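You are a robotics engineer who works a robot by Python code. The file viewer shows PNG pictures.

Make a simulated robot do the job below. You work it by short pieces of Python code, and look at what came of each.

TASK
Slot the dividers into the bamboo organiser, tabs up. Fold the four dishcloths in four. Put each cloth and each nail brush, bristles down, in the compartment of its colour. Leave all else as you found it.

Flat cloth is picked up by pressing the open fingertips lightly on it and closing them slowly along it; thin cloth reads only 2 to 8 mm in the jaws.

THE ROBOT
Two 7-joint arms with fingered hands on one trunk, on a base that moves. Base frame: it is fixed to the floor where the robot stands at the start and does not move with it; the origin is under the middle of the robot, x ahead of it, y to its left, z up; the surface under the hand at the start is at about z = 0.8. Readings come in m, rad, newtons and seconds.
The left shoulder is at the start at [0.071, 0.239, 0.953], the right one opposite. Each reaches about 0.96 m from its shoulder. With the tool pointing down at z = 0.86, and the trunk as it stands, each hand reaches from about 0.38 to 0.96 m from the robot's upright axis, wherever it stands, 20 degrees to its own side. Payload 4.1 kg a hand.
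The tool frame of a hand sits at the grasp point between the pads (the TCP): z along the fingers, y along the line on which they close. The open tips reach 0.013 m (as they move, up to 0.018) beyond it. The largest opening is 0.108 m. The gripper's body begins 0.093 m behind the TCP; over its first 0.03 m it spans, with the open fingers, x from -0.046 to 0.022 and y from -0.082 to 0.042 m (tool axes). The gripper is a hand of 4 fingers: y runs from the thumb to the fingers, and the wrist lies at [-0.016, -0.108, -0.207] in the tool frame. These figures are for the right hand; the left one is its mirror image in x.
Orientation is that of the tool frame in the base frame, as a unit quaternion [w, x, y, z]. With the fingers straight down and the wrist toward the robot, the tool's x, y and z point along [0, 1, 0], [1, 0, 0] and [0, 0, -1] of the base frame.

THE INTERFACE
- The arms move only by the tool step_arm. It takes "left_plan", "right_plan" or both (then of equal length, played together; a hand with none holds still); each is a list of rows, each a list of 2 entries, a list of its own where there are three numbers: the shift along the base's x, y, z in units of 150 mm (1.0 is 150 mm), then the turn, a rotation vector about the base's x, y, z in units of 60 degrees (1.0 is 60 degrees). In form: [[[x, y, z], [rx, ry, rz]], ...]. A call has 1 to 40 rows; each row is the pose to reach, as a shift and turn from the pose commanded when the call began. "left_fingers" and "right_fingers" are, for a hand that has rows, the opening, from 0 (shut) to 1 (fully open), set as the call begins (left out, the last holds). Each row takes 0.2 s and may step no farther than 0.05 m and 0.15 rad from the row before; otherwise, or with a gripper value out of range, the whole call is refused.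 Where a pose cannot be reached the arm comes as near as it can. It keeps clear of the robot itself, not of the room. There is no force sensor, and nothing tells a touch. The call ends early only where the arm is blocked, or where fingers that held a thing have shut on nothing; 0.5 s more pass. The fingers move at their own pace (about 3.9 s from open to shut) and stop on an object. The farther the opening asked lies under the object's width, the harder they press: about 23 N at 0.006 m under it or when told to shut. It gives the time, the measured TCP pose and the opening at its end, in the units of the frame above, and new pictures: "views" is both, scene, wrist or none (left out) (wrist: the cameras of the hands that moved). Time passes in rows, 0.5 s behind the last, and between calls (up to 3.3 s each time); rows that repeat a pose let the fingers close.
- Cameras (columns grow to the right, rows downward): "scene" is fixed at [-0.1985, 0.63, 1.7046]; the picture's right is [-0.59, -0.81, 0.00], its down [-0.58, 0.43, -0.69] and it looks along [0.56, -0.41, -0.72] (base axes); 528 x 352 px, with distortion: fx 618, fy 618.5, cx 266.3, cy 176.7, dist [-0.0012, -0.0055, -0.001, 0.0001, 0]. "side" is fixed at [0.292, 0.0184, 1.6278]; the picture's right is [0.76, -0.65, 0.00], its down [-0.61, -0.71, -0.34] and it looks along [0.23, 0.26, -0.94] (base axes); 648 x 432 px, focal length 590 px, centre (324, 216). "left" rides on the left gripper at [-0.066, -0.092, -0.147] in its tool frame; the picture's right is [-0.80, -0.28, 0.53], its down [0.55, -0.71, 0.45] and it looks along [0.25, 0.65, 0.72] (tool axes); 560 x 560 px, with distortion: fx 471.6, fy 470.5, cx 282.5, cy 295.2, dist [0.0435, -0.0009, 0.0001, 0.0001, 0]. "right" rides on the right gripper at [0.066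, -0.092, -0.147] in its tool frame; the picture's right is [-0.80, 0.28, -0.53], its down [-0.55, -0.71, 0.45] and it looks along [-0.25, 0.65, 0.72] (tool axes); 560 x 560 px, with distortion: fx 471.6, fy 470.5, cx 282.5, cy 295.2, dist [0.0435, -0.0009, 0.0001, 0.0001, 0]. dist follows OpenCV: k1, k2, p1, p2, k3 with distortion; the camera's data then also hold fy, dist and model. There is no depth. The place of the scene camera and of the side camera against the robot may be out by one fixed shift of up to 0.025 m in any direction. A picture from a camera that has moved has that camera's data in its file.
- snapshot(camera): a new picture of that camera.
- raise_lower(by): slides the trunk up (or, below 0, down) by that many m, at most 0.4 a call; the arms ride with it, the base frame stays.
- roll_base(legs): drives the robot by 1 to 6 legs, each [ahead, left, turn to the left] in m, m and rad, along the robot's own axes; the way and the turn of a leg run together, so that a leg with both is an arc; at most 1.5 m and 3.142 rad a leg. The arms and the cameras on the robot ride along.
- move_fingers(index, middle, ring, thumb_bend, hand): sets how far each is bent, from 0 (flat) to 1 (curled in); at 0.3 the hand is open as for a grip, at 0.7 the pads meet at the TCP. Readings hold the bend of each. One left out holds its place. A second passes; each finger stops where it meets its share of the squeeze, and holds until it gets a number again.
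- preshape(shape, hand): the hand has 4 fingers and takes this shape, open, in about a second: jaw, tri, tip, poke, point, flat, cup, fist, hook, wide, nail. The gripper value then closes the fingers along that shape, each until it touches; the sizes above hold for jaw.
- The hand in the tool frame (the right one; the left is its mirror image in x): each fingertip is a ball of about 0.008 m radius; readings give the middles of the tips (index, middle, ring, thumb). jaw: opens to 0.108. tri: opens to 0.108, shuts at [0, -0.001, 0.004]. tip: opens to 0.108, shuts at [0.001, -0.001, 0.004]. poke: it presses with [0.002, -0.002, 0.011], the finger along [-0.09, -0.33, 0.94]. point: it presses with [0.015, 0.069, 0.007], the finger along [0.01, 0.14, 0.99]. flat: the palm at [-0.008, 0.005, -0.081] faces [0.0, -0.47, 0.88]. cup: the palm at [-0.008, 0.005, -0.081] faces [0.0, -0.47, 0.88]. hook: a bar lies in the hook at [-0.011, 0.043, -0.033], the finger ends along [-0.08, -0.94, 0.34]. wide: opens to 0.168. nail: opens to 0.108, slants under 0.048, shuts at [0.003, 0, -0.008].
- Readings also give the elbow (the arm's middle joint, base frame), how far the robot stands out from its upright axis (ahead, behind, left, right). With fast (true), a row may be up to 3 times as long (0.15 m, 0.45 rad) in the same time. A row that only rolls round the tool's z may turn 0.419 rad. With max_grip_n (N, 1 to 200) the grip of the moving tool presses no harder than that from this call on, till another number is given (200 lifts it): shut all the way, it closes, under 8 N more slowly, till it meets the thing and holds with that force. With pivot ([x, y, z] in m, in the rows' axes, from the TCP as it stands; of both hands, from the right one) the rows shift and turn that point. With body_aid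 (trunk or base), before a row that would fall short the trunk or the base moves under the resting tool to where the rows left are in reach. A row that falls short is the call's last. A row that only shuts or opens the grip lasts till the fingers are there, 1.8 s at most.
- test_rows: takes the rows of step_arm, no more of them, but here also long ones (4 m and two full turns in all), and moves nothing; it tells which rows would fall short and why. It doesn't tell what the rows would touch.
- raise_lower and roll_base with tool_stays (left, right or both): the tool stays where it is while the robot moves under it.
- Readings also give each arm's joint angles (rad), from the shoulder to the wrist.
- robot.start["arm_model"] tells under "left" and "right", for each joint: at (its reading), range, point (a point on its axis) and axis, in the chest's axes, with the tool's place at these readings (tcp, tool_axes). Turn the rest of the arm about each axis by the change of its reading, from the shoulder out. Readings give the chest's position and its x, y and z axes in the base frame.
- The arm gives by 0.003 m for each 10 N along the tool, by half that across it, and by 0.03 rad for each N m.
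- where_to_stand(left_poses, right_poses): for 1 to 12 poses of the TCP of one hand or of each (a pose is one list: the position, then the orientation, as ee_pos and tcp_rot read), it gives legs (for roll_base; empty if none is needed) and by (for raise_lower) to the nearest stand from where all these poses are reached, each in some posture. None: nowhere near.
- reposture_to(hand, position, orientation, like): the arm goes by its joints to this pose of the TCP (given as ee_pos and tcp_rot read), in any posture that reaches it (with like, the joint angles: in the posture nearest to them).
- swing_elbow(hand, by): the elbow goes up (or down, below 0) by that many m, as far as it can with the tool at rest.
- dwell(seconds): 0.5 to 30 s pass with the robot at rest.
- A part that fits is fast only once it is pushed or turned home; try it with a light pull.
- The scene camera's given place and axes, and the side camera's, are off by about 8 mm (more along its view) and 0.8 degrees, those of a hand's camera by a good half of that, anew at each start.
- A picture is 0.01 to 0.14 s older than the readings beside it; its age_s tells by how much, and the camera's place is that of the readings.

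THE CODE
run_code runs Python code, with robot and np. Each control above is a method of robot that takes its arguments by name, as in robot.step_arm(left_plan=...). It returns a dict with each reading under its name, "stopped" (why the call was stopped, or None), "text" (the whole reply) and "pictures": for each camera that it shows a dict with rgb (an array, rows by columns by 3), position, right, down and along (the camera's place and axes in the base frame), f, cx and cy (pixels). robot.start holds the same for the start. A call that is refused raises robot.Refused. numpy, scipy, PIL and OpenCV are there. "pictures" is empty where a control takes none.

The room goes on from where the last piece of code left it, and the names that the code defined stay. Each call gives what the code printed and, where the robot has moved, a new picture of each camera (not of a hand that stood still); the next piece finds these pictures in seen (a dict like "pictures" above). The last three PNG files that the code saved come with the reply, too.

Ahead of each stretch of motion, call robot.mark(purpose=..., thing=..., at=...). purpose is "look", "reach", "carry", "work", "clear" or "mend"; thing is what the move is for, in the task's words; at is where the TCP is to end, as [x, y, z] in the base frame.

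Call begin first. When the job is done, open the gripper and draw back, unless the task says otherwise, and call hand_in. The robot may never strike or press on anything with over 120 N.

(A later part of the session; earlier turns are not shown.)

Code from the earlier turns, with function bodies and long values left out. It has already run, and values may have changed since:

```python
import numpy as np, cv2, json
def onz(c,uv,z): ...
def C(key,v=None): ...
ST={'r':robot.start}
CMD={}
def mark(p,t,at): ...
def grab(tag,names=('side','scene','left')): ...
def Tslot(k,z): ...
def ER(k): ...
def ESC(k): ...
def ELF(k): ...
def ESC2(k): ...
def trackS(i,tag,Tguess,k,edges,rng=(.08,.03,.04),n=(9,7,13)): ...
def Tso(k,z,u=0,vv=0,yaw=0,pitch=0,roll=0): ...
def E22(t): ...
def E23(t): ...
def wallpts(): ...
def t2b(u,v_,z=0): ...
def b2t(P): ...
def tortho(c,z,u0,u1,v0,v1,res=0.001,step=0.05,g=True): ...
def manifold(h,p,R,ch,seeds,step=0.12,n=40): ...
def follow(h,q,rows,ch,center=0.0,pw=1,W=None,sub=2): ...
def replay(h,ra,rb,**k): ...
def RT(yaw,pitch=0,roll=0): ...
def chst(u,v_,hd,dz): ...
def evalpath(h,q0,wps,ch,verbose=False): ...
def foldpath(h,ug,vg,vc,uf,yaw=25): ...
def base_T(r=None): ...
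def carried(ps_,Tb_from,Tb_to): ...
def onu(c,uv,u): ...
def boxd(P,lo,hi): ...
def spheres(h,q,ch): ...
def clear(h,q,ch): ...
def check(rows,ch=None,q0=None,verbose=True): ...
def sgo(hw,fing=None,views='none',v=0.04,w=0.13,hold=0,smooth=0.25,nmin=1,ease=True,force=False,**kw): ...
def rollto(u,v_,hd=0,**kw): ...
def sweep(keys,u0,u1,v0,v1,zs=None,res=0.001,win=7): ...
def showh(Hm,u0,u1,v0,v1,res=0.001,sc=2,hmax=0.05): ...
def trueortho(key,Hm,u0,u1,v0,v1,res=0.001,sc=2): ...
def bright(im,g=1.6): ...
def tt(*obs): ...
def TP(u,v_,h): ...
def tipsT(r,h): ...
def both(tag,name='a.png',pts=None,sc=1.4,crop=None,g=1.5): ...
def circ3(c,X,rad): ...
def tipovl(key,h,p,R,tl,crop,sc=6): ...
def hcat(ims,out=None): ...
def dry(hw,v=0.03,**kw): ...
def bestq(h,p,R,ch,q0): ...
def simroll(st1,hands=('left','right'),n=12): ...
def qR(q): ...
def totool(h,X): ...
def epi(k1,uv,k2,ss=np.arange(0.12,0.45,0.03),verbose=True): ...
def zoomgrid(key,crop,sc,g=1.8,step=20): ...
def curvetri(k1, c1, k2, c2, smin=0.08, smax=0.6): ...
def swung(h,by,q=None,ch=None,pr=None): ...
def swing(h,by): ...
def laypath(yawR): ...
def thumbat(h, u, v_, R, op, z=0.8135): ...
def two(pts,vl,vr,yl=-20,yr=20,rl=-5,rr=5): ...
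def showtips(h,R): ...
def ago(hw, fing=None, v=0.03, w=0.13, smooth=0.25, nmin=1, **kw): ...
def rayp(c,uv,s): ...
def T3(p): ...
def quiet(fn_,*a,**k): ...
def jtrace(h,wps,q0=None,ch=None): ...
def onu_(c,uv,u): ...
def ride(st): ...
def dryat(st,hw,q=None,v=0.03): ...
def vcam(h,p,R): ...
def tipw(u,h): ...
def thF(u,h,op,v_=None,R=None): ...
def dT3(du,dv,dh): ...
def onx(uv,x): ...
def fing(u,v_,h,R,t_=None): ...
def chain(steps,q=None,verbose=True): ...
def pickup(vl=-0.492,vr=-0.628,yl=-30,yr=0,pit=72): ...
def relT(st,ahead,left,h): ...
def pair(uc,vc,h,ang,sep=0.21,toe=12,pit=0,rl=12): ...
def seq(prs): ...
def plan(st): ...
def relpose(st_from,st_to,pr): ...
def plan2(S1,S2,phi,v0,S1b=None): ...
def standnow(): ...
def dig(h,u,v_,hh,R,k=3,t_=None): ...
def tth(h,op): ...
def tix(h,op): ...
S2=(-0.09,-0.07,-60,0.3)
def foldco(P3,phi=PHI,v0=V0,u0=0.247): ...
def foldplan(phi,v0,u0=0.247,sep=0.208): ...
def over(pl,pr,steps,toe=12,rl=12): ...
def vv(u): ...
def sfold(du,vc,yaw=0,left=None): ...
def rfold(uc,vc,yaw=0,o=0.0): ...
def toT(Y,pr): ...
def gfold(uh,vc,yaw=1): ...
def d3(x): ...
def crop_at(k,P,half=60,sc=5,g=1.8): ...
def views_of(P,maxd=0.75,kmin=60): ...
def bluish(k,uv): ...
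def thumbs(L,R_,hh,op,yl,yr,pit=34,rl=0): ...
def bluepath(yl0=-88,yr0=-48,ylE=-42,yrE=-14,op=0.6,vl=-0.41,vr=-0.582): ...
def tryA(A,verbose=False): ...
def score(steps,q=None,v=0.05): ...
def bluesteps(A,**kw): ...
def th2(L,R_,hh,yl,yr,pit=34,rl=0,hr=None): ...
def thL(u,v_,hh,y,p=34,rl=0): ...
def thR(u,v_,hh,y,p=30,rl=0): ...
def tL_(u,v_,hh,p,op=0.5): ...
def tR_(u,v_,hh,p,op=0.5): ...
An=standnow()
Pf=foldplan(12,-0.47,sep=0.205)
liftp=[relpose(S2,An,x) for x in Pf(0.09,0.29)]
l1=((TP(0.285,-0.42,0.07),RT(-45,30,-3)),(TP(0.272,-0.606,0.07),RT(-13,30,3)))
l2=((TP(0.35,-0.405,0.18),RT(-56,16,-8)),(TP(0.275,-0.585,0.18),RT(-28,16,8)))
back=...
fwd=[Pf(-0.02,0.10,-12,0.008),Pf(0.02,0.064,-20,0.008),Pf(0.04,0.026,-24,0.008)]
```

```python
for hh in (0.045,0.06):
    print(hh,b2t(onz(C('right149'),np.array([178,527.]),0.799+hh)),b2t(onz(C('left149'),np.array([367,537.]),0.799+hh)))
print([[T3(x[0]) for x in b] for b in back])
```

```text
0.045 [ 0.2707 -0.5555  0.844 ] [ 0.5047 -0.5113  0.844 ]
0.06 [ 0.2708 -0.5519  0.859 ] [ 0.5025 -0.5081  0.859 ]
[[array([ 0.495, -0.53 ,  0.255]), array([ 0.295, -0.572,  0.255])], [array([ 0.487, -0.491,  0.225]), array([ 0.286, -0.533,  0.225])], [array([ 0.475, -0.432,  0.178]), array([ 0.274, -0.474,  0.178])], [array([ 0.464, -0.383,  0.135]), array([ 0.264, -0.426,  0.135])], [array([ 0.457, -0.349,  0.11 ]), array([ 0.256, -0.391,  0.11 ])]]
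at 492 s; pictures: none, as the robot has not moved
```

```python
mark('work','blue dishcloth',back[-1][1][0])
r=sgo(seq(back),v=0.025)
grab('150',('left','right','scene'))
hcat([bright(C('left150')['rgb'],1.3),bright(C('right150')['rgb'],1.3)],'a.png')
hcat([bright(tortho(C(k),0.799+0.002,0.20,0.54,-0.62,-0.33,res=0.0005,step=0.02),1.4) for k in ('left150','right150')],'b.png')
```

```text
left err 0.0 jm 0.32 {'shelf': 0.03} qend [ 0.24  1.4  -0.63  2.19  1.15 -0.61  0.38] elb [0.52 0.11 1.18]
right err 0.0 jm 0.19 {} qend [ 1.09  0.23 -1.6   2.1   0.3  -1.82  2.19] elb [-0.08 -0.55  1.08]
arm-arm 0.121 OK
left pos [ 0.5298 -0.222   0.9095] err mm [-0.4 -0.1  0.5] rot err [-0.    -0.002  0.002] w 0.0 bend [0.7, 0.99, 1.0, 0.7] q [0.227, 1.389, -0.611, 2.204, 1.133, -0.625, 0.391] elbow [0.469, 0.2369, 1.178]
right pos [ 0.3472 -0.3129  0.9093] err mm [0.3 0.9 0.3] rot err [-0.006  0.    -0.001] w 0.0047 bend [0.7, 1.0, 1.0, 0.68] q [1.056, 0.223, -1.576, 2.103, 0.264, -1.843, 2.149] elbow [0.06, -0.549, 1.068]
t 495.9 stopped None
at 496 s; pictures: scene, right, left, side, a.png, b.png
```

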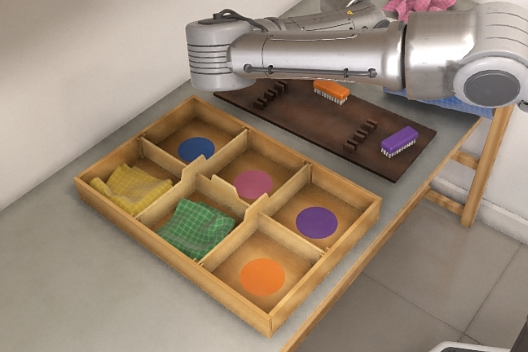

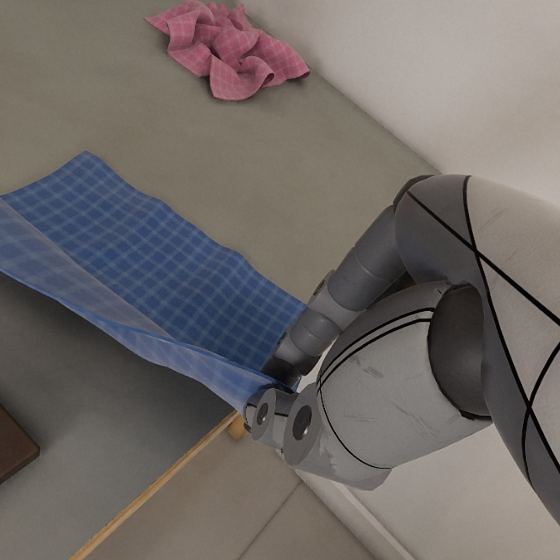

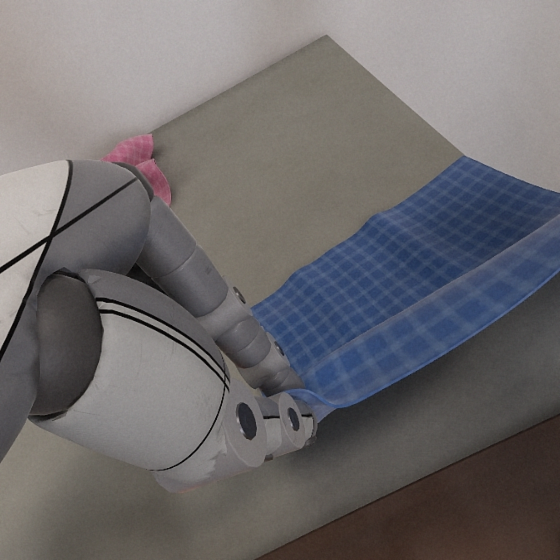

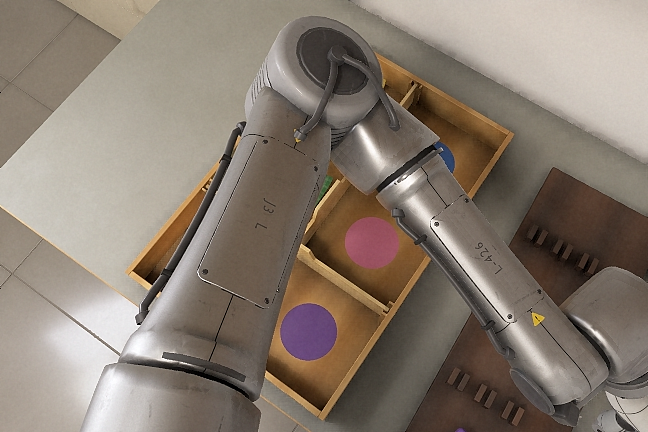

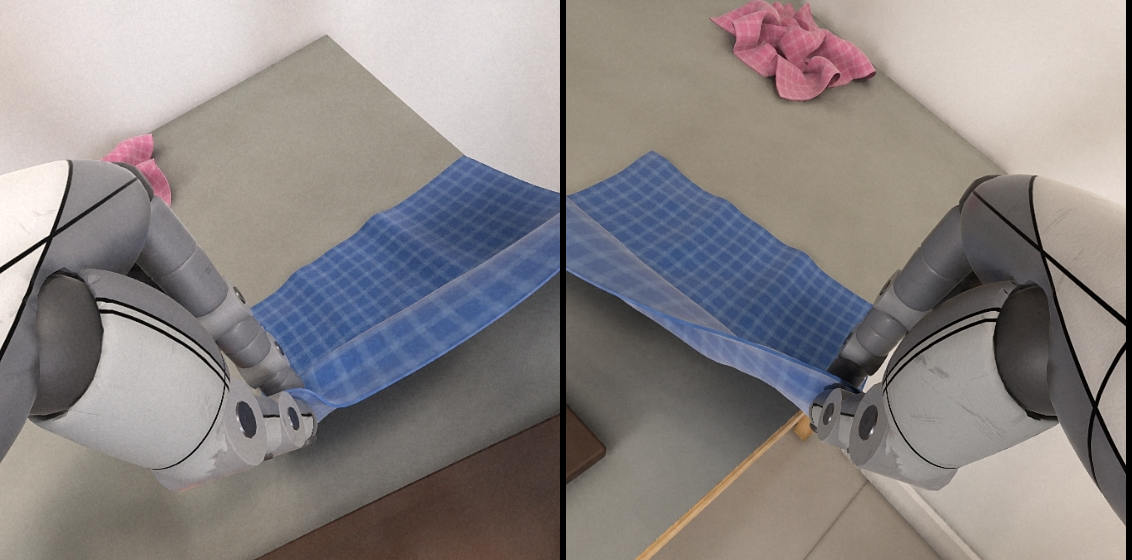

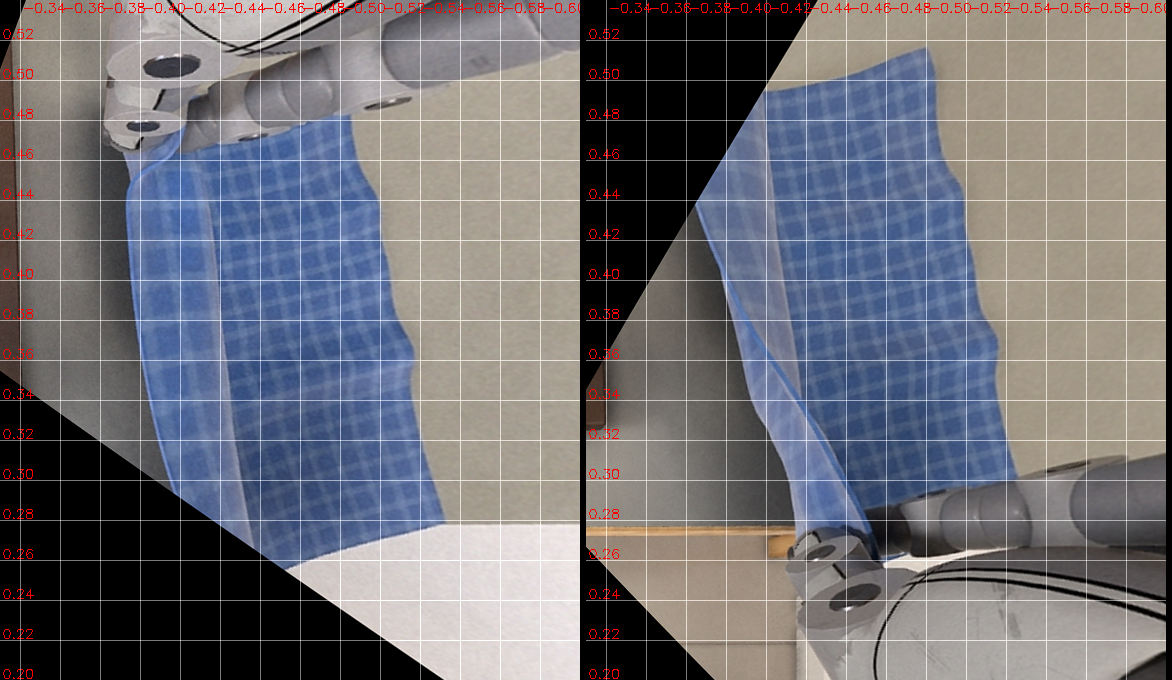

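```python
cf,cn=np.array([0.516,-0.503]),np.array([0.278,-0.552])
e=(cf-cn)/np.linalg.norm(cf-cn); fwv=np.array([e[1],-e[0]])
pl=cf-0.019*e-0.021*fwv; pr=cn+0.019*e-0.021*fwv
hw=over(pl,pr,[(-0.10,0.112,-4),(-0.058,0.097,-12),(-0.022,0.062,-20),(-0.002,0.028,-24)])
for h in hw:
    p,R=hw[h][-1]; t=np.array(ST['r'][h+'_fingertips']); print(h,T3(p),[T3(p+R@x) for x in t])
mark('work','blue dishcloth',hw['right'][-1][0])
r=sgo(hw,v=0.022)
grab('151',('left','right','scene'))
hcat([bright(C('left151')['rgb'],1.3),bright(C('right151')['rgb'],1.3)],'a.png')
hcat([bright(tortho(C(k),0.799+0.002,0.20,0.54,-0.62,-0.33,res=0.0005,step=0.02),1.4) for k in ('left151','right151')],'b.png')
```

```text
left [ 0.493 -0.484  0.028] [array([ 0.49 , -0.486,  0.023]), array([ 0.514, -0.506,  0.082]), array([ 0.533, -0.506,  0.087]), array([ 0.491, -0.472,  0.028])]
right [ 0.292 -0.526  0.028] [array([ 0.296, -0.529,  0.021]), array([ 0.281, -0.555,  0.083]), array([ 0.263, -0.562,  0.088]), array([ 0.29 , -0.519,  0.029])]
left err 0.0 jm 0.34 {'table': 0.063} qend [ 0.84  0.87 -0.95  1.44  1.34 -1.2   0.2 ] elb [ 0.5  -0.13  1.11]
right err 0.0 jm 0.2 {'table': 0.063} qend [ 1.06  0.32 -1.33  1.58  0.85 -1.3   1.69] elb [-0.11 -0.57  1.08]
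arm-arm 0.091 OK
left pos [ 0.5986 -0.3436  0.8274] err mm [-0.6  0.4  0.4] rot err [ 0.002  0.001 -0.003] w 0.0 bend [0.7, 1.0, 1.0, 0.7] q [0.826, 0.883, -0.939, 1.471, 1.33, -1.206, 0.208] elbow [0.517, 0.004, 1.114]
right pos [ 0.4154 -0.4341  0.8276] err mm [0.  0.7 0.6] rot err [ 0.001 -0.002  0.001] w 0.0047 bend [0.7, 1.0, 1.0, 0.68] q [1.04, 0.326, -1.311, 1.599, 0.829, -1.321, 1.695] elbow [0.035, -0.58, 1.08]
t 499.0 stopped None
at 499 s; pictures: scene, right, left, side, a.png, b.png
```

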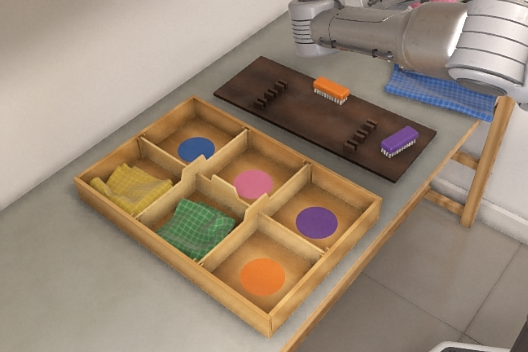

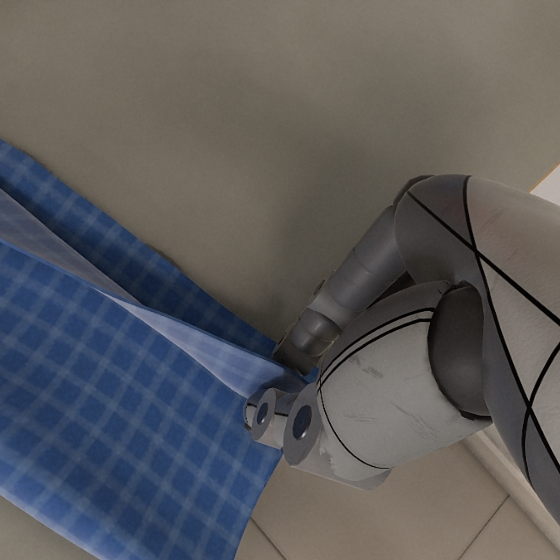

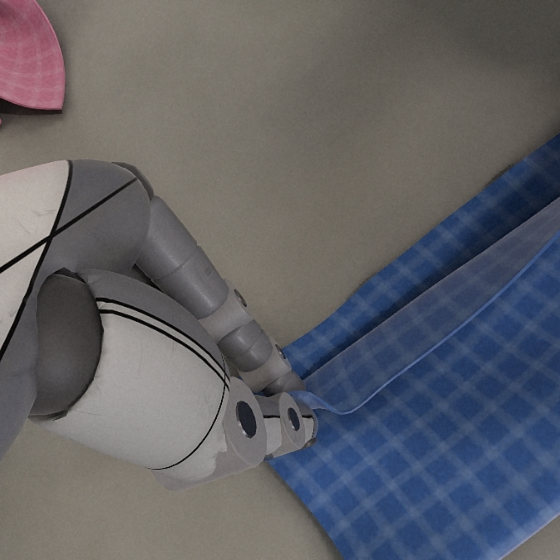

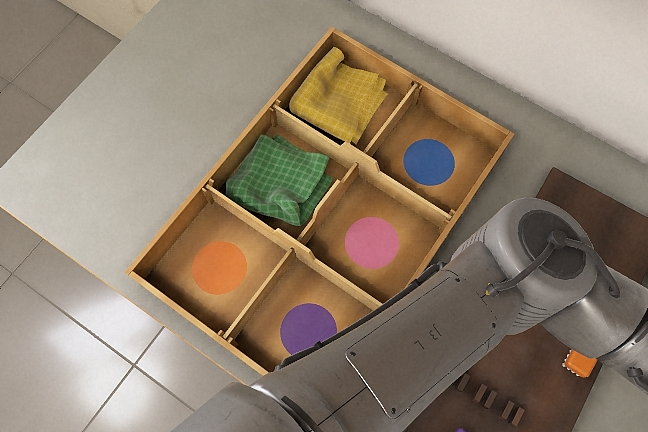

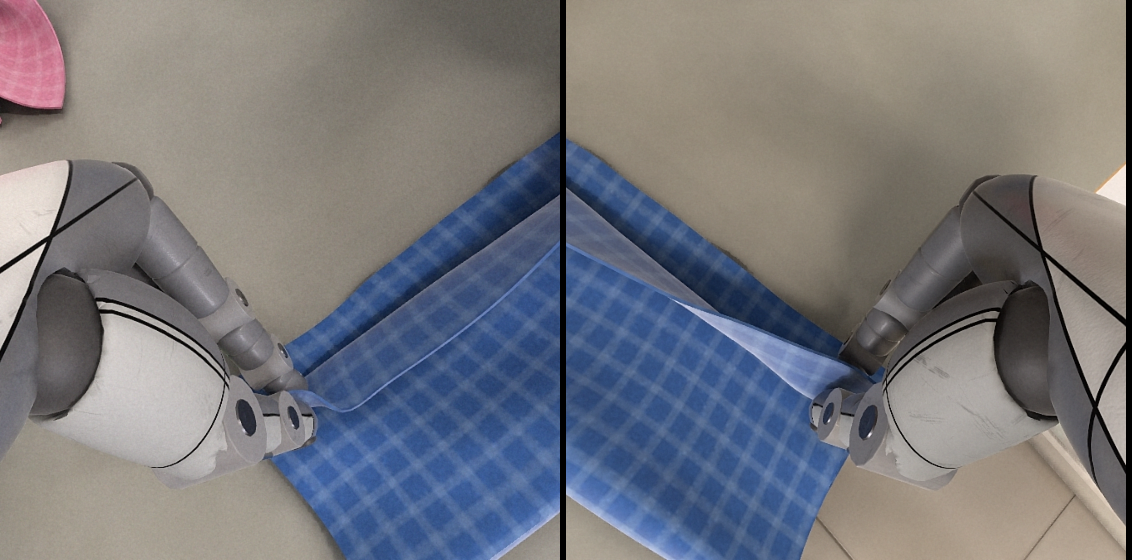

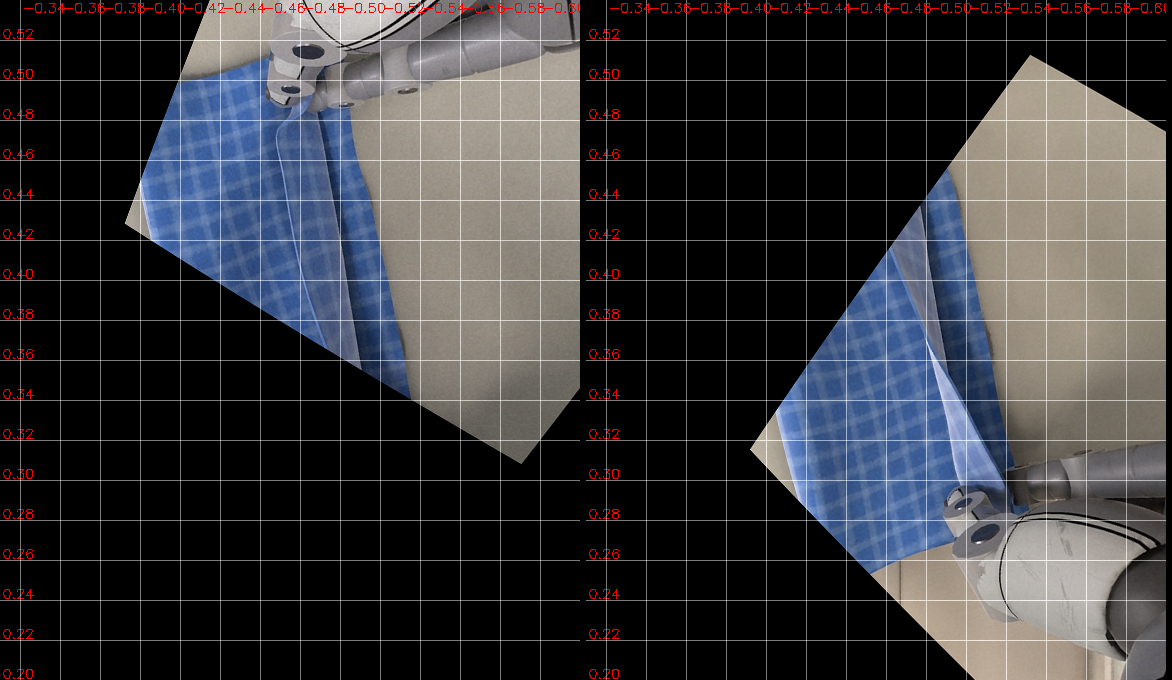

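```python
def shifted(h,du,dv,dh):
    p,R=CMD[h]; return (p+TP(du,dv,dh)-TP(0,0,0),R)
dn={h:0.0106-(tipsT(ST['r'],h)[0][2]-0.799) for h in ('left','right')}; print(dn)
w={h:[shifted(h,0,0,dn[h]),shifted(h,-0.014*e[0],-0.014*e[1],dn[h])] for h in dn}
mark('work','blue dishcloth',w['right'][-1][0])
r=sgo(w,v=0.006,smooth=0.05)
for h in ('left','right'): print(tipsT(ST['r'],h)[[0,3]]-[0,0,.799])
grab('152',('left','right'))
hcat([bright(C('left152')['rgb'],1.3),bright(C('right152')['rgb'],1.3)],'a.png')
hcat([bright(tortho(C(k),0.799+0.002,0.20,0.54,-0.62,-0.33,res=0.0005,step=0.02),1.4) for k in ('left152','right152')],'b.png')
```

```text
{'left': np.float64(-0.014121691982637628), 'right': np.float64(-0.011155086191210249)}
left err 0.0 jm 0.81 {'table': 0.049} qend [ 0.82  0.85 -0.96  1.46  1.31 -1.18  0.22] elb [ 0.5  -0.13  1.1 ]
right err 0.0 jm 0.69 {'table': 0.052} qend [ 1.02  0.35 -1.33  1.6   0.82 -1.3   1.69] elb [-0.12 -0.57  1.07]
arm-arm 0.091 OK
left pos [ 0.5858 -0.3503  0.8138] err mm [-0.8 -0.1  0.9] rot err [ 0.001  0.    -0.003] w 0.0 bend [0.71, 1.0, 1.0, 0.7] q [0.812, 0.857, -0.949, 1.475, 1.299, -1.189, 0.232] elbow [0.513, -0.001, 1.104]
right pos [ 0.404  -0.4399  0.8182] err mm [1.2 1.1 2.4] rot err [ 0.001 -0.009  0.001] w 0.0047 bend [0.7, 1.0, 1.0, 0.68] q [1.012, 0.351, -1.316, 1.62, 0.805, -1.307, 1.691] elbow [0.023, -0.584, 1.073]
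t 501.6 stopped None
[[ 0.4761 -0.4852  0.0121]
 [ 0.4772 -0.4752  0.0155]]
[[ 0.2833 -0.5321  0.0135]
 [ 0.2778 -0.5198  0.021 ]]
at 502 s; pictures: scene, right, left, side, a.png, b.png
```

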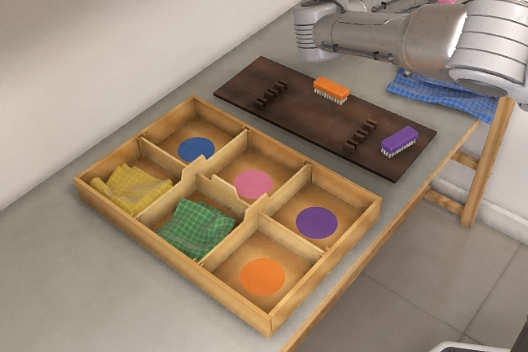

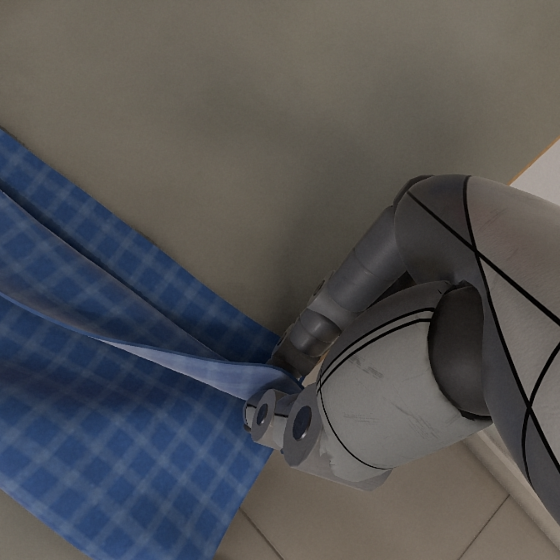

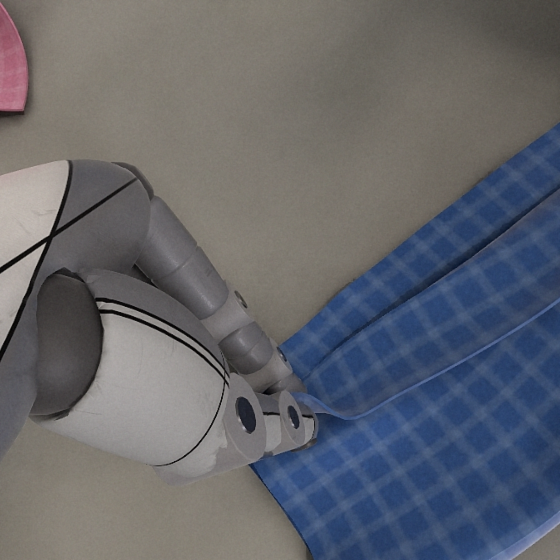

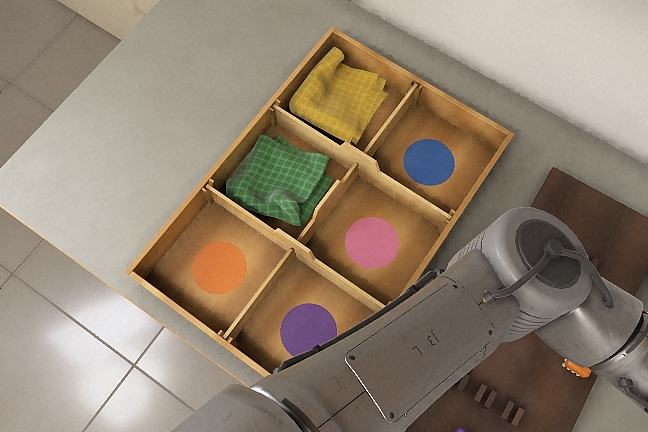

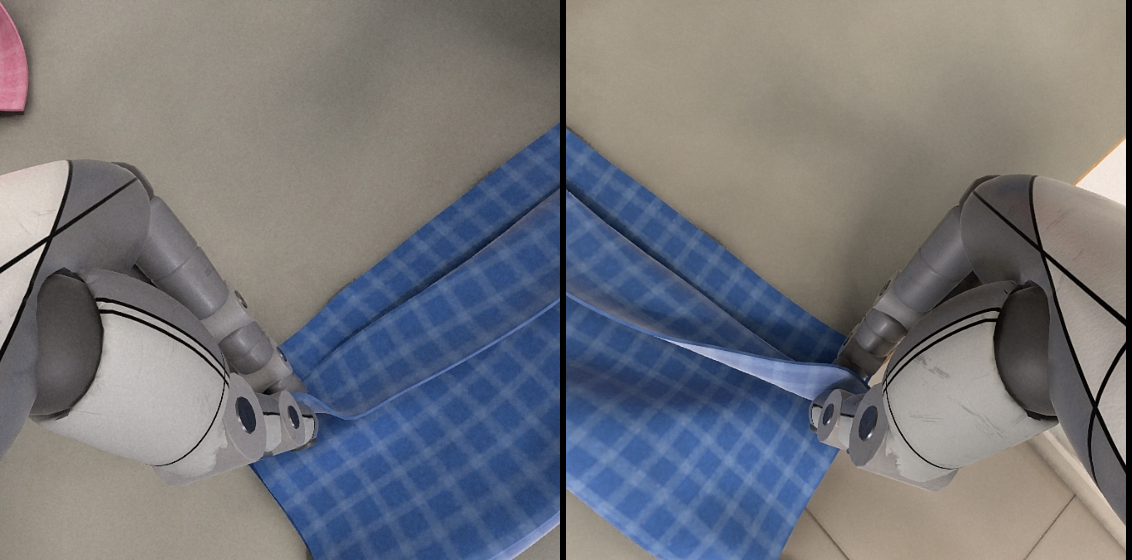

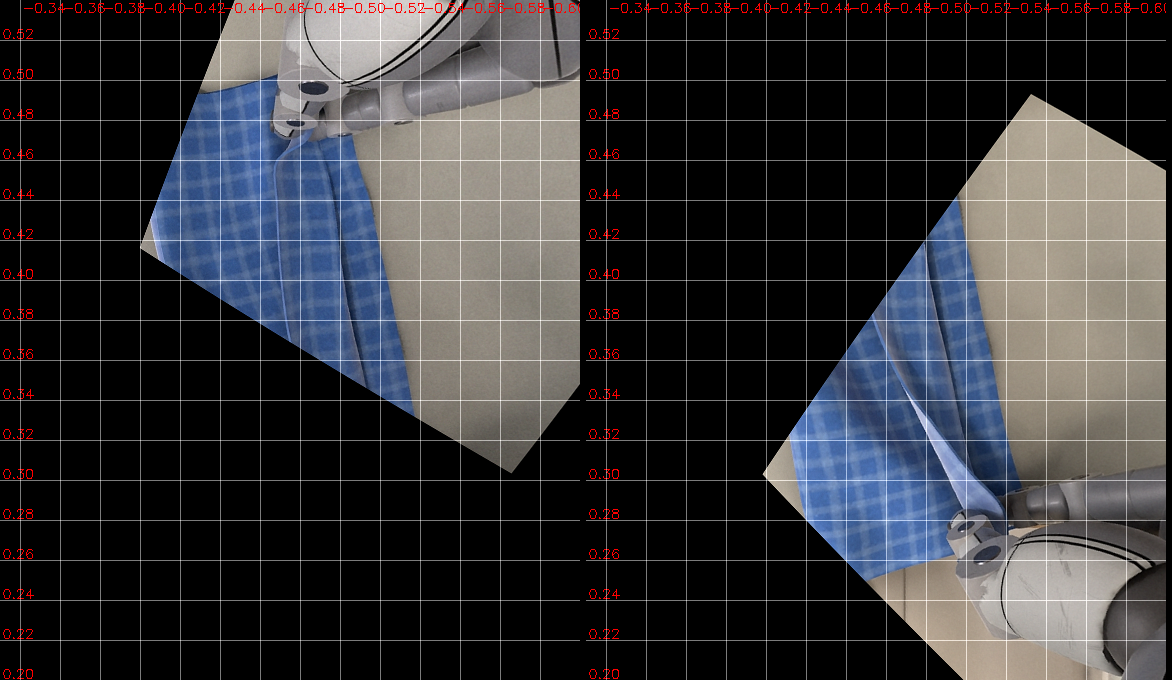

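```python
w={h:[shifted(h,0.004*fwv[0],0.004*fwv[1],0.011)] for h in dn}
mark('clear','blue dishcloth',w['right'][-1][0])
r=sgo(w,nmin=2)
w={h:[shifted(h,0.007*fwv[0],0.007*fwv[1],0.001)] for h in dn}
r=sgo(w,fing={'left':0.17,'right':0.17},nmin=4)
pl2,pr2=T3(CMD['left'][0])[:2],T3(CMD['right'][0])[:2]
w=over(pl2,pr2,[(0.016,0.032,-22),(0.022,0.06,-12),(0.0,0.085,0)])
r=sgo(w,v=0.02)
grab('153',('left','right','scene'))
hcat([bright(C('left153')['rgb'],1.3),bright(C('right153')['rgb'],1.3)],'a.png')
```

```text
left err 0.0 jm 0.81 {'table': 0.054} qend [ 0.83  0.85 -0.95  1.46  1.31 -1.2   0.22] elb [ 0.5  -0.14  1.11]
right err 0.0 jm 0.69 {'table': 0.057} qend [ 1.03  0.35 -1.31  1.61  0.83 -1.32  1.68] elb [-0.12 -0.58  1.08]
arm-arm 0.091 OK
left pos [ 0.5883 -0.3542  0.8235] err mm [-0.1 -0.4 -0.4] rot err [ 0.001  0.    -0.001] w 0.0 bend [0.71, 0.99, 1.0, 0.7] q [0.827, 0.859, -0.944, 1.478, 1.307, -1.206, 0.236] elbow [0.515, -0.003, 1.109]
right pos [ 0.4047 -0.4443  0.8266] err mm [ 0.1  0.2 -0.2] rot err [ 0.001 -0.002  0.001] w 0.0047 bend [0.7, 1.0, 1.0, 0.68] q [1.025, 0.36, -1.304, 1.628, 0.822, -1.325, 1.686] elbow [0.023, -0.587, 1.078]
t 502.7 stopped None
left err 0.0 jm 0.8 {'table': 0.06} qend [ 0.84  0.84 -0.95  1.43  1.32 -1.21  0.22] elb [ 0.5  -0.14  1.11]
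right err 0.0 jm 0.69 {'table': 0.063} qend [ 1.03  0.35 -1.3   1.6   0.84 -1.31  1.66] elb [-0.12 -0.58  1.08]
arm-arm 0.091 OK
left pos [ 0.5913 -0.3599  0.8246] err mm [-0.2  0.2 -0.3] rot err [ 0.001  0.    -0.003] w 0.0172 bend [0.62, 0.93, 0.95, 0.63] q [0.84, 0.846, -0.944, 1.452, 1.311, -1.21, 0.225] elbow [0.515, -0.01, 1.109]
right pos [ 0.4082 -0.4499  0.8285] err mm [0.5 0.9 0.7] rot err [ 0.001 -0.002  0.001] w 0.0199 bend [0.63, 0.93, 0.95, 0.62] q [1.03, 0.358, -1.297, 1.613, 0.833, -1.319, 1.67] elbow [0.025, -0.588, 1.08]
t 504.8 stopped None
left err 0.0 jm 0.75 {'table': 0.063} qend [ 0.63  1.02 -0.77  1.77  1.22 -0.87  0.24] elb [ 0.52 -0.05  1.11]
right err 0.0 jm 0.55 {'table': 0.065} qend [ 1.04  0.4  -1.41  1.85  0.38 -1.46  1.89] elb [-0.14 -0.58  1.08]
arm-arm 0.092 OK
left pos [ 0.5921 -0.3597  0.884 ] err mm [ 0.8  0.5 -0. ] rot err [-0.003  0.002 -0.005] w 0.0172 bend [0.62, 0.93, 0.95, 0.63] q [0.639, 1.031, -0.777, 1.772, 1.234, -0.864, 0.243] elbow [0.51, 0.087, 1.112]
right pos [ 0.4071 -0.4498  0.8843] err mm [-0.1  0.9  0.3] rot err [ 0.005 -0.003  0.002] w 0.0199 bend [0.63, 0.93, 0.95, 0.62] q [1.035, 0.403, -1.41, 1.859, 0.37, -1.457, 1.895] elbow [0.013, -0.599, 1.084]
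t 507.2 stopped None
at 507 s; pictures: scene, right, left, side, a.png
```

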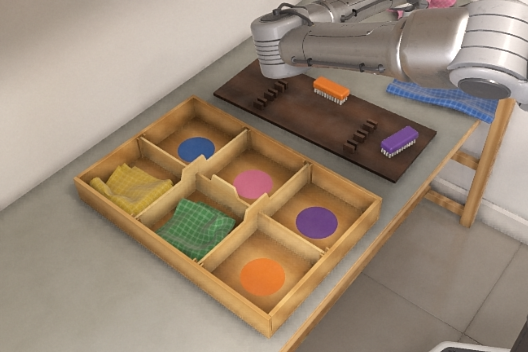

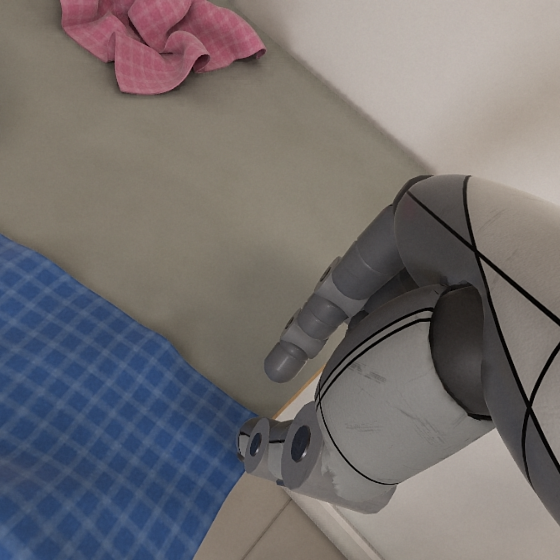

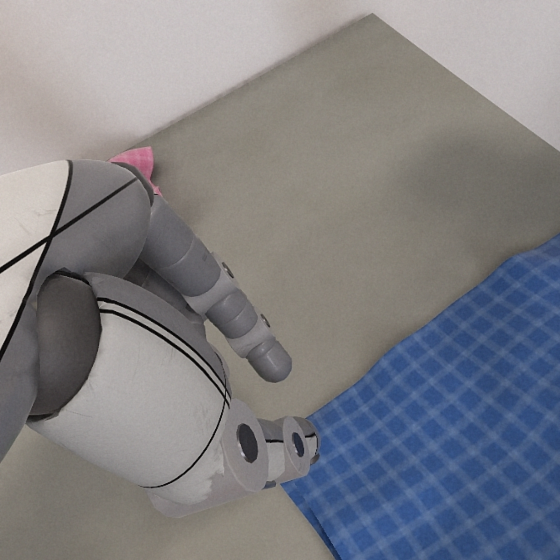

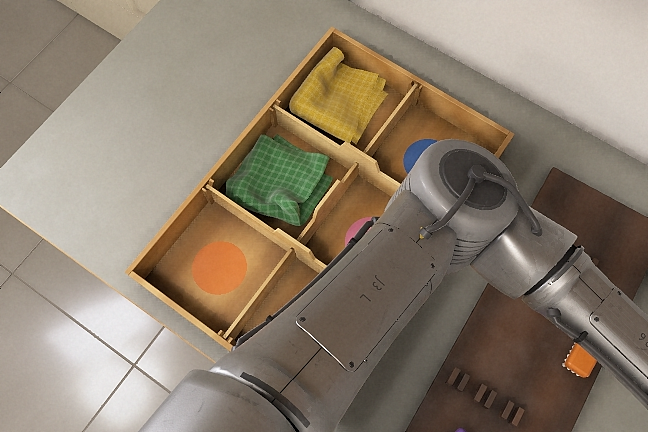

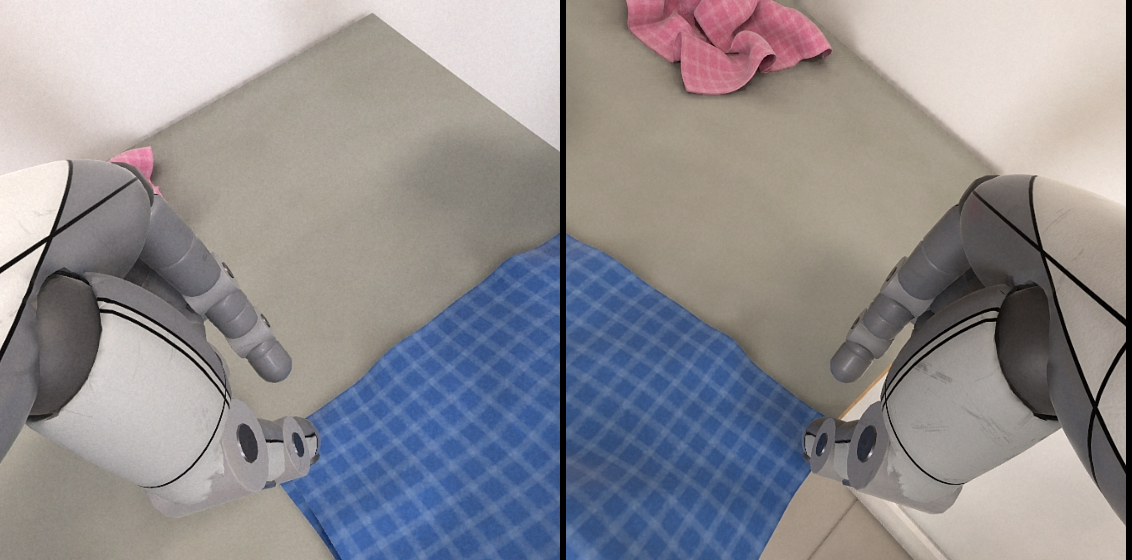

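```python
S2n=standnow(); S1b=(-0.30,-0.26,-28,0.3)
tgt={'left':(TP(0.312,-0.32,0.10),RT(-82,10,0)),'right':(TP(0.19,-0.475,0.08),RT(5,42,0))}
hw={h:[relpose(S1b,S2n,tgt[h])] for h in tgt}; print([T3(hw[h][0][0]) for h in hw])
ok,q=chain([(S2n,hw)])
if ok:
    mark('reach','blue dishcloth',tgt['right'][0])
    r=sgo(hw,v=0.035)
    r=rollto(*S1b[:3])
    grab('154',('left','right'))
    hcat([bright(C('left154')['rgb'],1.3),bright(C('right154')['rgb'],1.3)],'a.png')
```

```text
[array([ 0.399, -0.444,  0.101]), array([ 0.213, -0.51 ,  0.081])]
(-0.08737129063386646, -0.0669897572243133, -60.19231043910039, 0.30110000000000003) left err 0.0 jm 0.42 {} qend [ 0.49  1.14 -0.78  2.1   1.14 -0.7  -0.02] elb [0.52 0.02 1.12]
     right err 0.0 jm 0.54 {} qend [ 0.87  0.67 -1.74  1.9  -0.81 -1.04  1.97] elb [-0.26 -0.59  1.06]
     arm-arm 0.127 OK
left err 0.0 jm 0.4 {} qend [ 0.48  1.15 -0.78  2.11  1.14 -0.69 -0.01] elb [0.52 0.02 1.12]
right err 0.0 jm 0.55 {} qend [ 0.88  0.66 -1.75  1.91 -0.81 -1.06  1.97] elb [-0.26 -0.59  1.06]
arm-arm 0.125 OK
left pos [ 0.4981 -0.3277  0.8998] err mm [ 0.3  0.9 -0.3] rot err [ 0.002  0.001 -0.   ] w 0.0172 bend [0.62, 0.93, 0.95, 0.63] q [0.475, 1.155, -0.771, 2.119, 1.136, -0.695, -0.01] elbow [0.495, 0.151, 1.12]
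right pos [ 0.3342 -0.4389  0.8804] err mm [-0.6  0.7  0.3] rot err [-0.005  0.003 -0.003] w 0.0199 bend [0.63, 0.93, 0.95, 0.62] q [0.887, 0.663, -1.759, 1.918, -0.808, -1.077, 1.965] elbow [-0.102, -0.637, 1.066]
t 509.5 stopped None
base [-0.2944 -0.2557  0.    ] -29.19529372252285 None [0.62, 0.29, 0.65, 0.48] L [ 0.3143 -0.3229  0.8994] R [ 0.1888 -0.4755  0.8804]
at 512 s; pictures: scene, right, left, side, a.png
```

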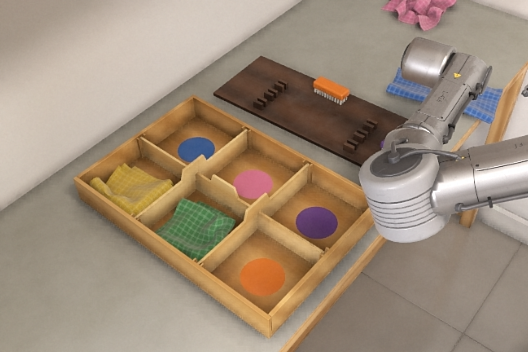

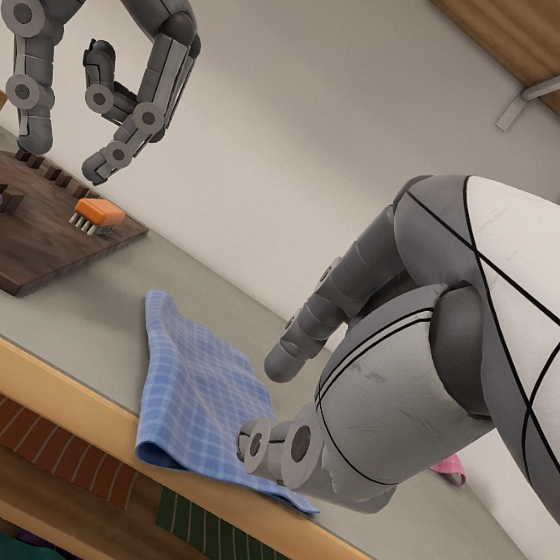

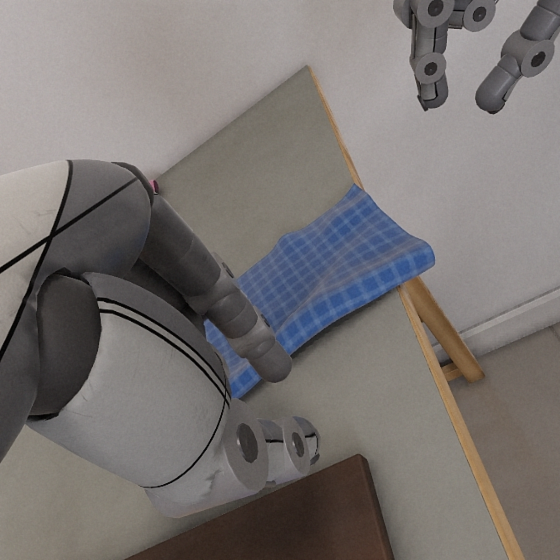

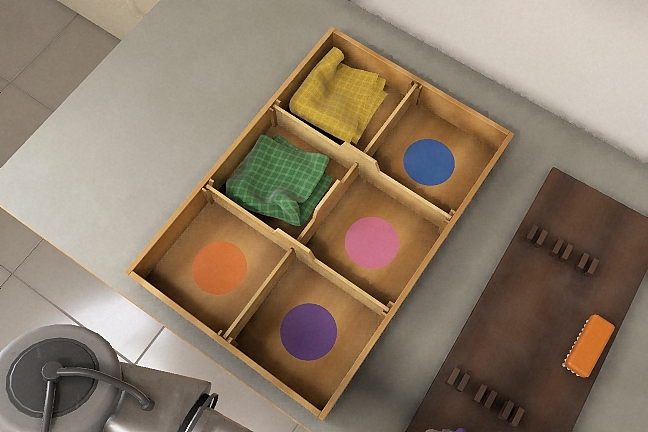

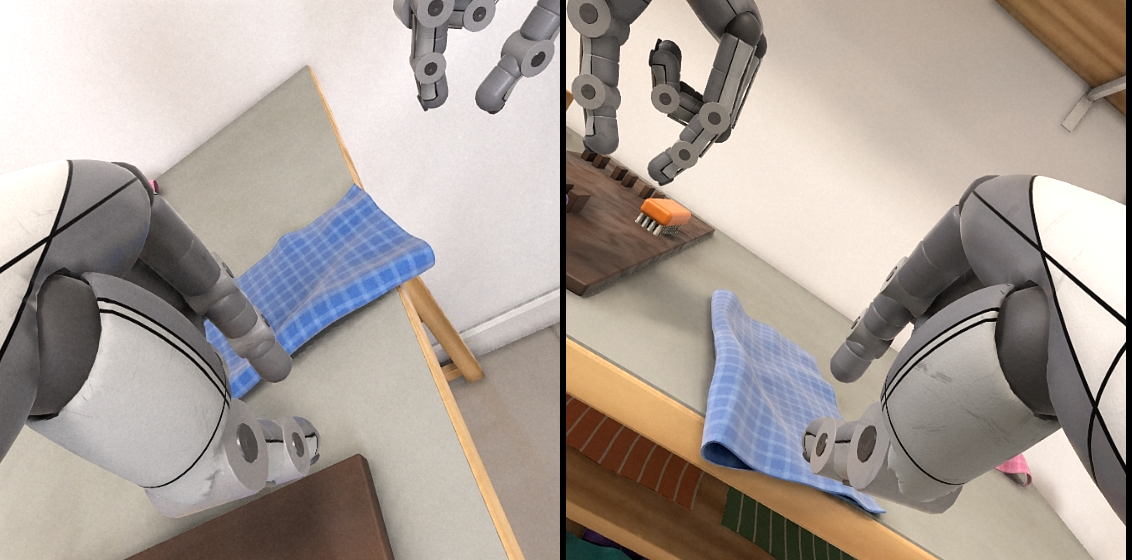

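```python
hcat([zoomgrid('left154',(330,160,460,310),5,1.5),zoomgrid('right154',(120,410,340,540),5,1.6)],'a.png')
```

```text
at 512 s; pictures: a.png
```

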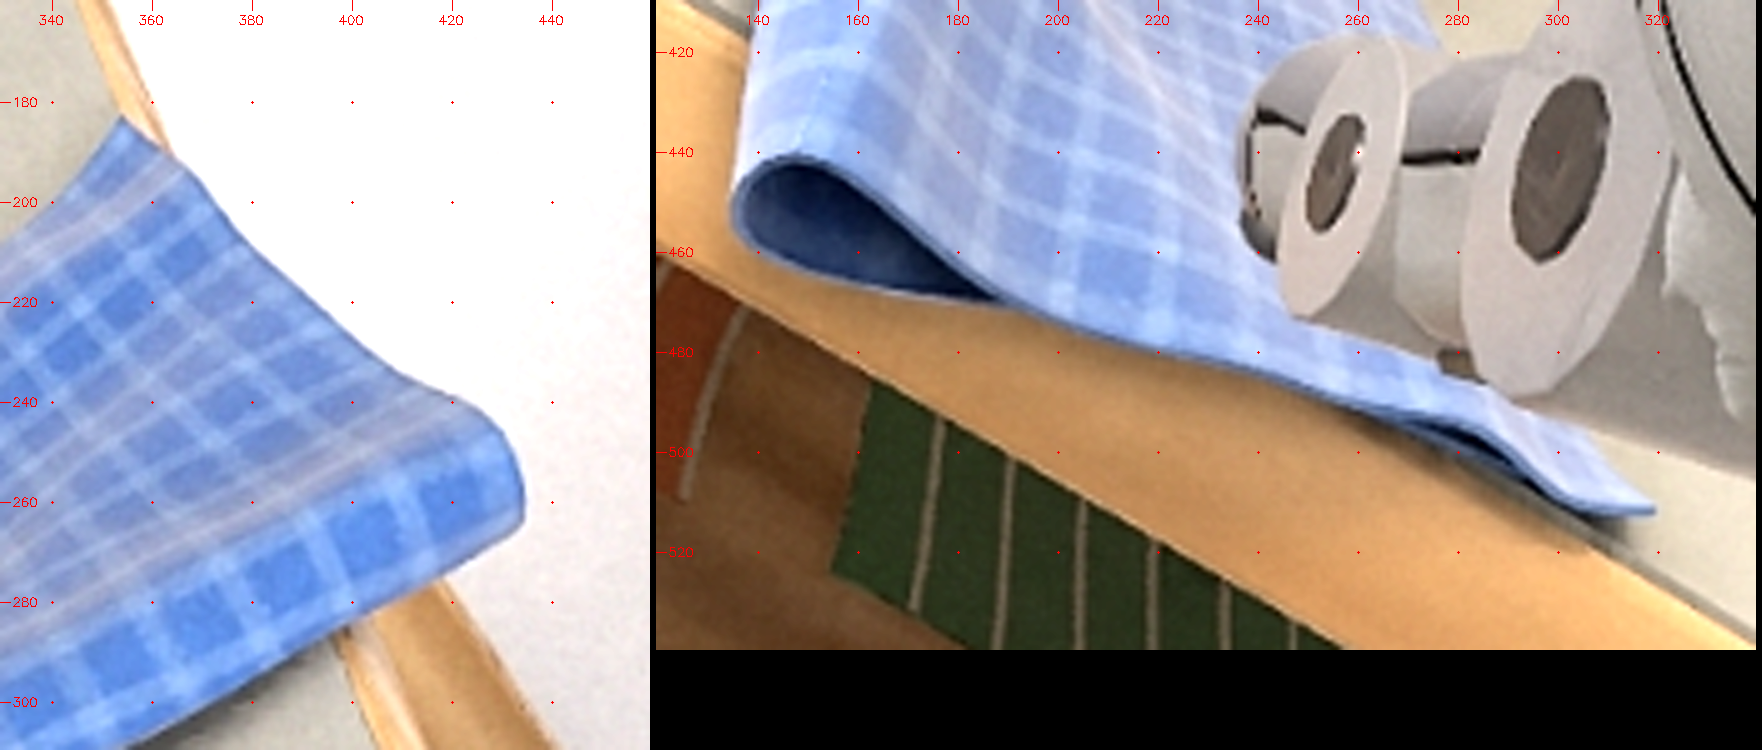

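```python
tt(('left154',(354,183)),('right154',(319,512)))
top_l=[(354,183),(368,194),(378,207),(395,222),(410,234),(425,241),(432,250),(434,262)]
X=curvetri('right154',[(319,512),(300,509),(285,497),(260,490),(240,484),(215,478),(190,470),(170,453),(150,441),(136,448)],'left154',top_l)
for uv in [(140,459),(160,467),(185,470),(275,495),(295,506)]:
    print(uv,[onu_(C('right154'),uv,u) for u in (0.245,0.255,0.265,0.275)])
hcat([bright(tortho(C(k),0.799+0.004,0.22,0.54,-0.60,-0.36,res=0.0004,step=0.02),1.4) for k in ('left154','left153','right153')],'b.png')
```

```text
[ 0.2755 -0.5682  0.0073] [array([0.1, 0.1]), array([ 0.1, -0.1])]
(319, 512) [ 0.276 -0.568  0.007] res 0.3 toolL [-0.067  0.219  0.134]
(300, 509) [ 0.271 -0.554  0.005] res 0.2 toolL [-0.07   0.205  0.133]
(285, 497) [ 0.268 -0.541  0.008] res 0.2 toolL [-0.072  0.191  0.128]
(260, 490) [ 0.266 -0.525  0.005] res 0.3 toolL [-0.072  0.175  0.128]
(240, 484) [ 0.262 -0.511  0.003] res 0.2 toolL [-0.074  0.161  0.127]
(215, 478) [ 0.258 -0.496  0.001] res 0.3 toolL [-0.076  0.145  0.127]
(190, 470) [ 0.252 -0.48   0.001] res 0.2 toolL [-0.08   0.129  0.124]
(170, 453) [ 0.247 -0.465  0.006] res 0.2 toolL [-0.083  0.114  0.116]
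(150, 441) [ 0.245 -0.452  0.007] res 0.1 toolL [-0.083  0.102  0.113]
(136, 448) [ 0.248 -0.449 -0.001] res 0.6 toolL [-0.08   0.098  0.121]
(140, 459) [array([ 0.245 , -0.4535, -0.0038]), array([ 0.255 , -0.4549, -0.0099]), array([ 0.265 , -0.4563, -0.0159]), array([ 0.275 , -0.4577, -0.0219])]
(160, 467) [array([ 0.245 , -0.4645, -0.0021]), array([ 0.255 , -0.4664, -0.0081]), array([ 0.265 , -0.4682, -0.014 ]), array([ 0.275 , -0.4701, -0.02  ])]
(185, 470) [array([ 0.245 , -0.4762,  0.0034]), array([ 0.255 , -0.4786, -0.0023]), array([ 0.265, -0.481, -0.008]), array([ 0.275 , -0.4834, -0.0137])]
(275, 495) [array([ 0.245 , -0.5247,  0.0173]), array([ 0.255 , -0.5292,  0.0122]), array([ 0.265 , -0.5337,  0.0071]), array([ 0.275 , -0.5381,  0.002 ])]
(295, 506) [array([ 0.245 , -0.5377,  0.0179]), array([ 0.255 , -0.5428,  0.0128]), array([ 0.265 , -0.5478,  0.0078]), array([ 0.275 , -0.5529,  0.0027])]
at 512 s; pictures: b.png
```

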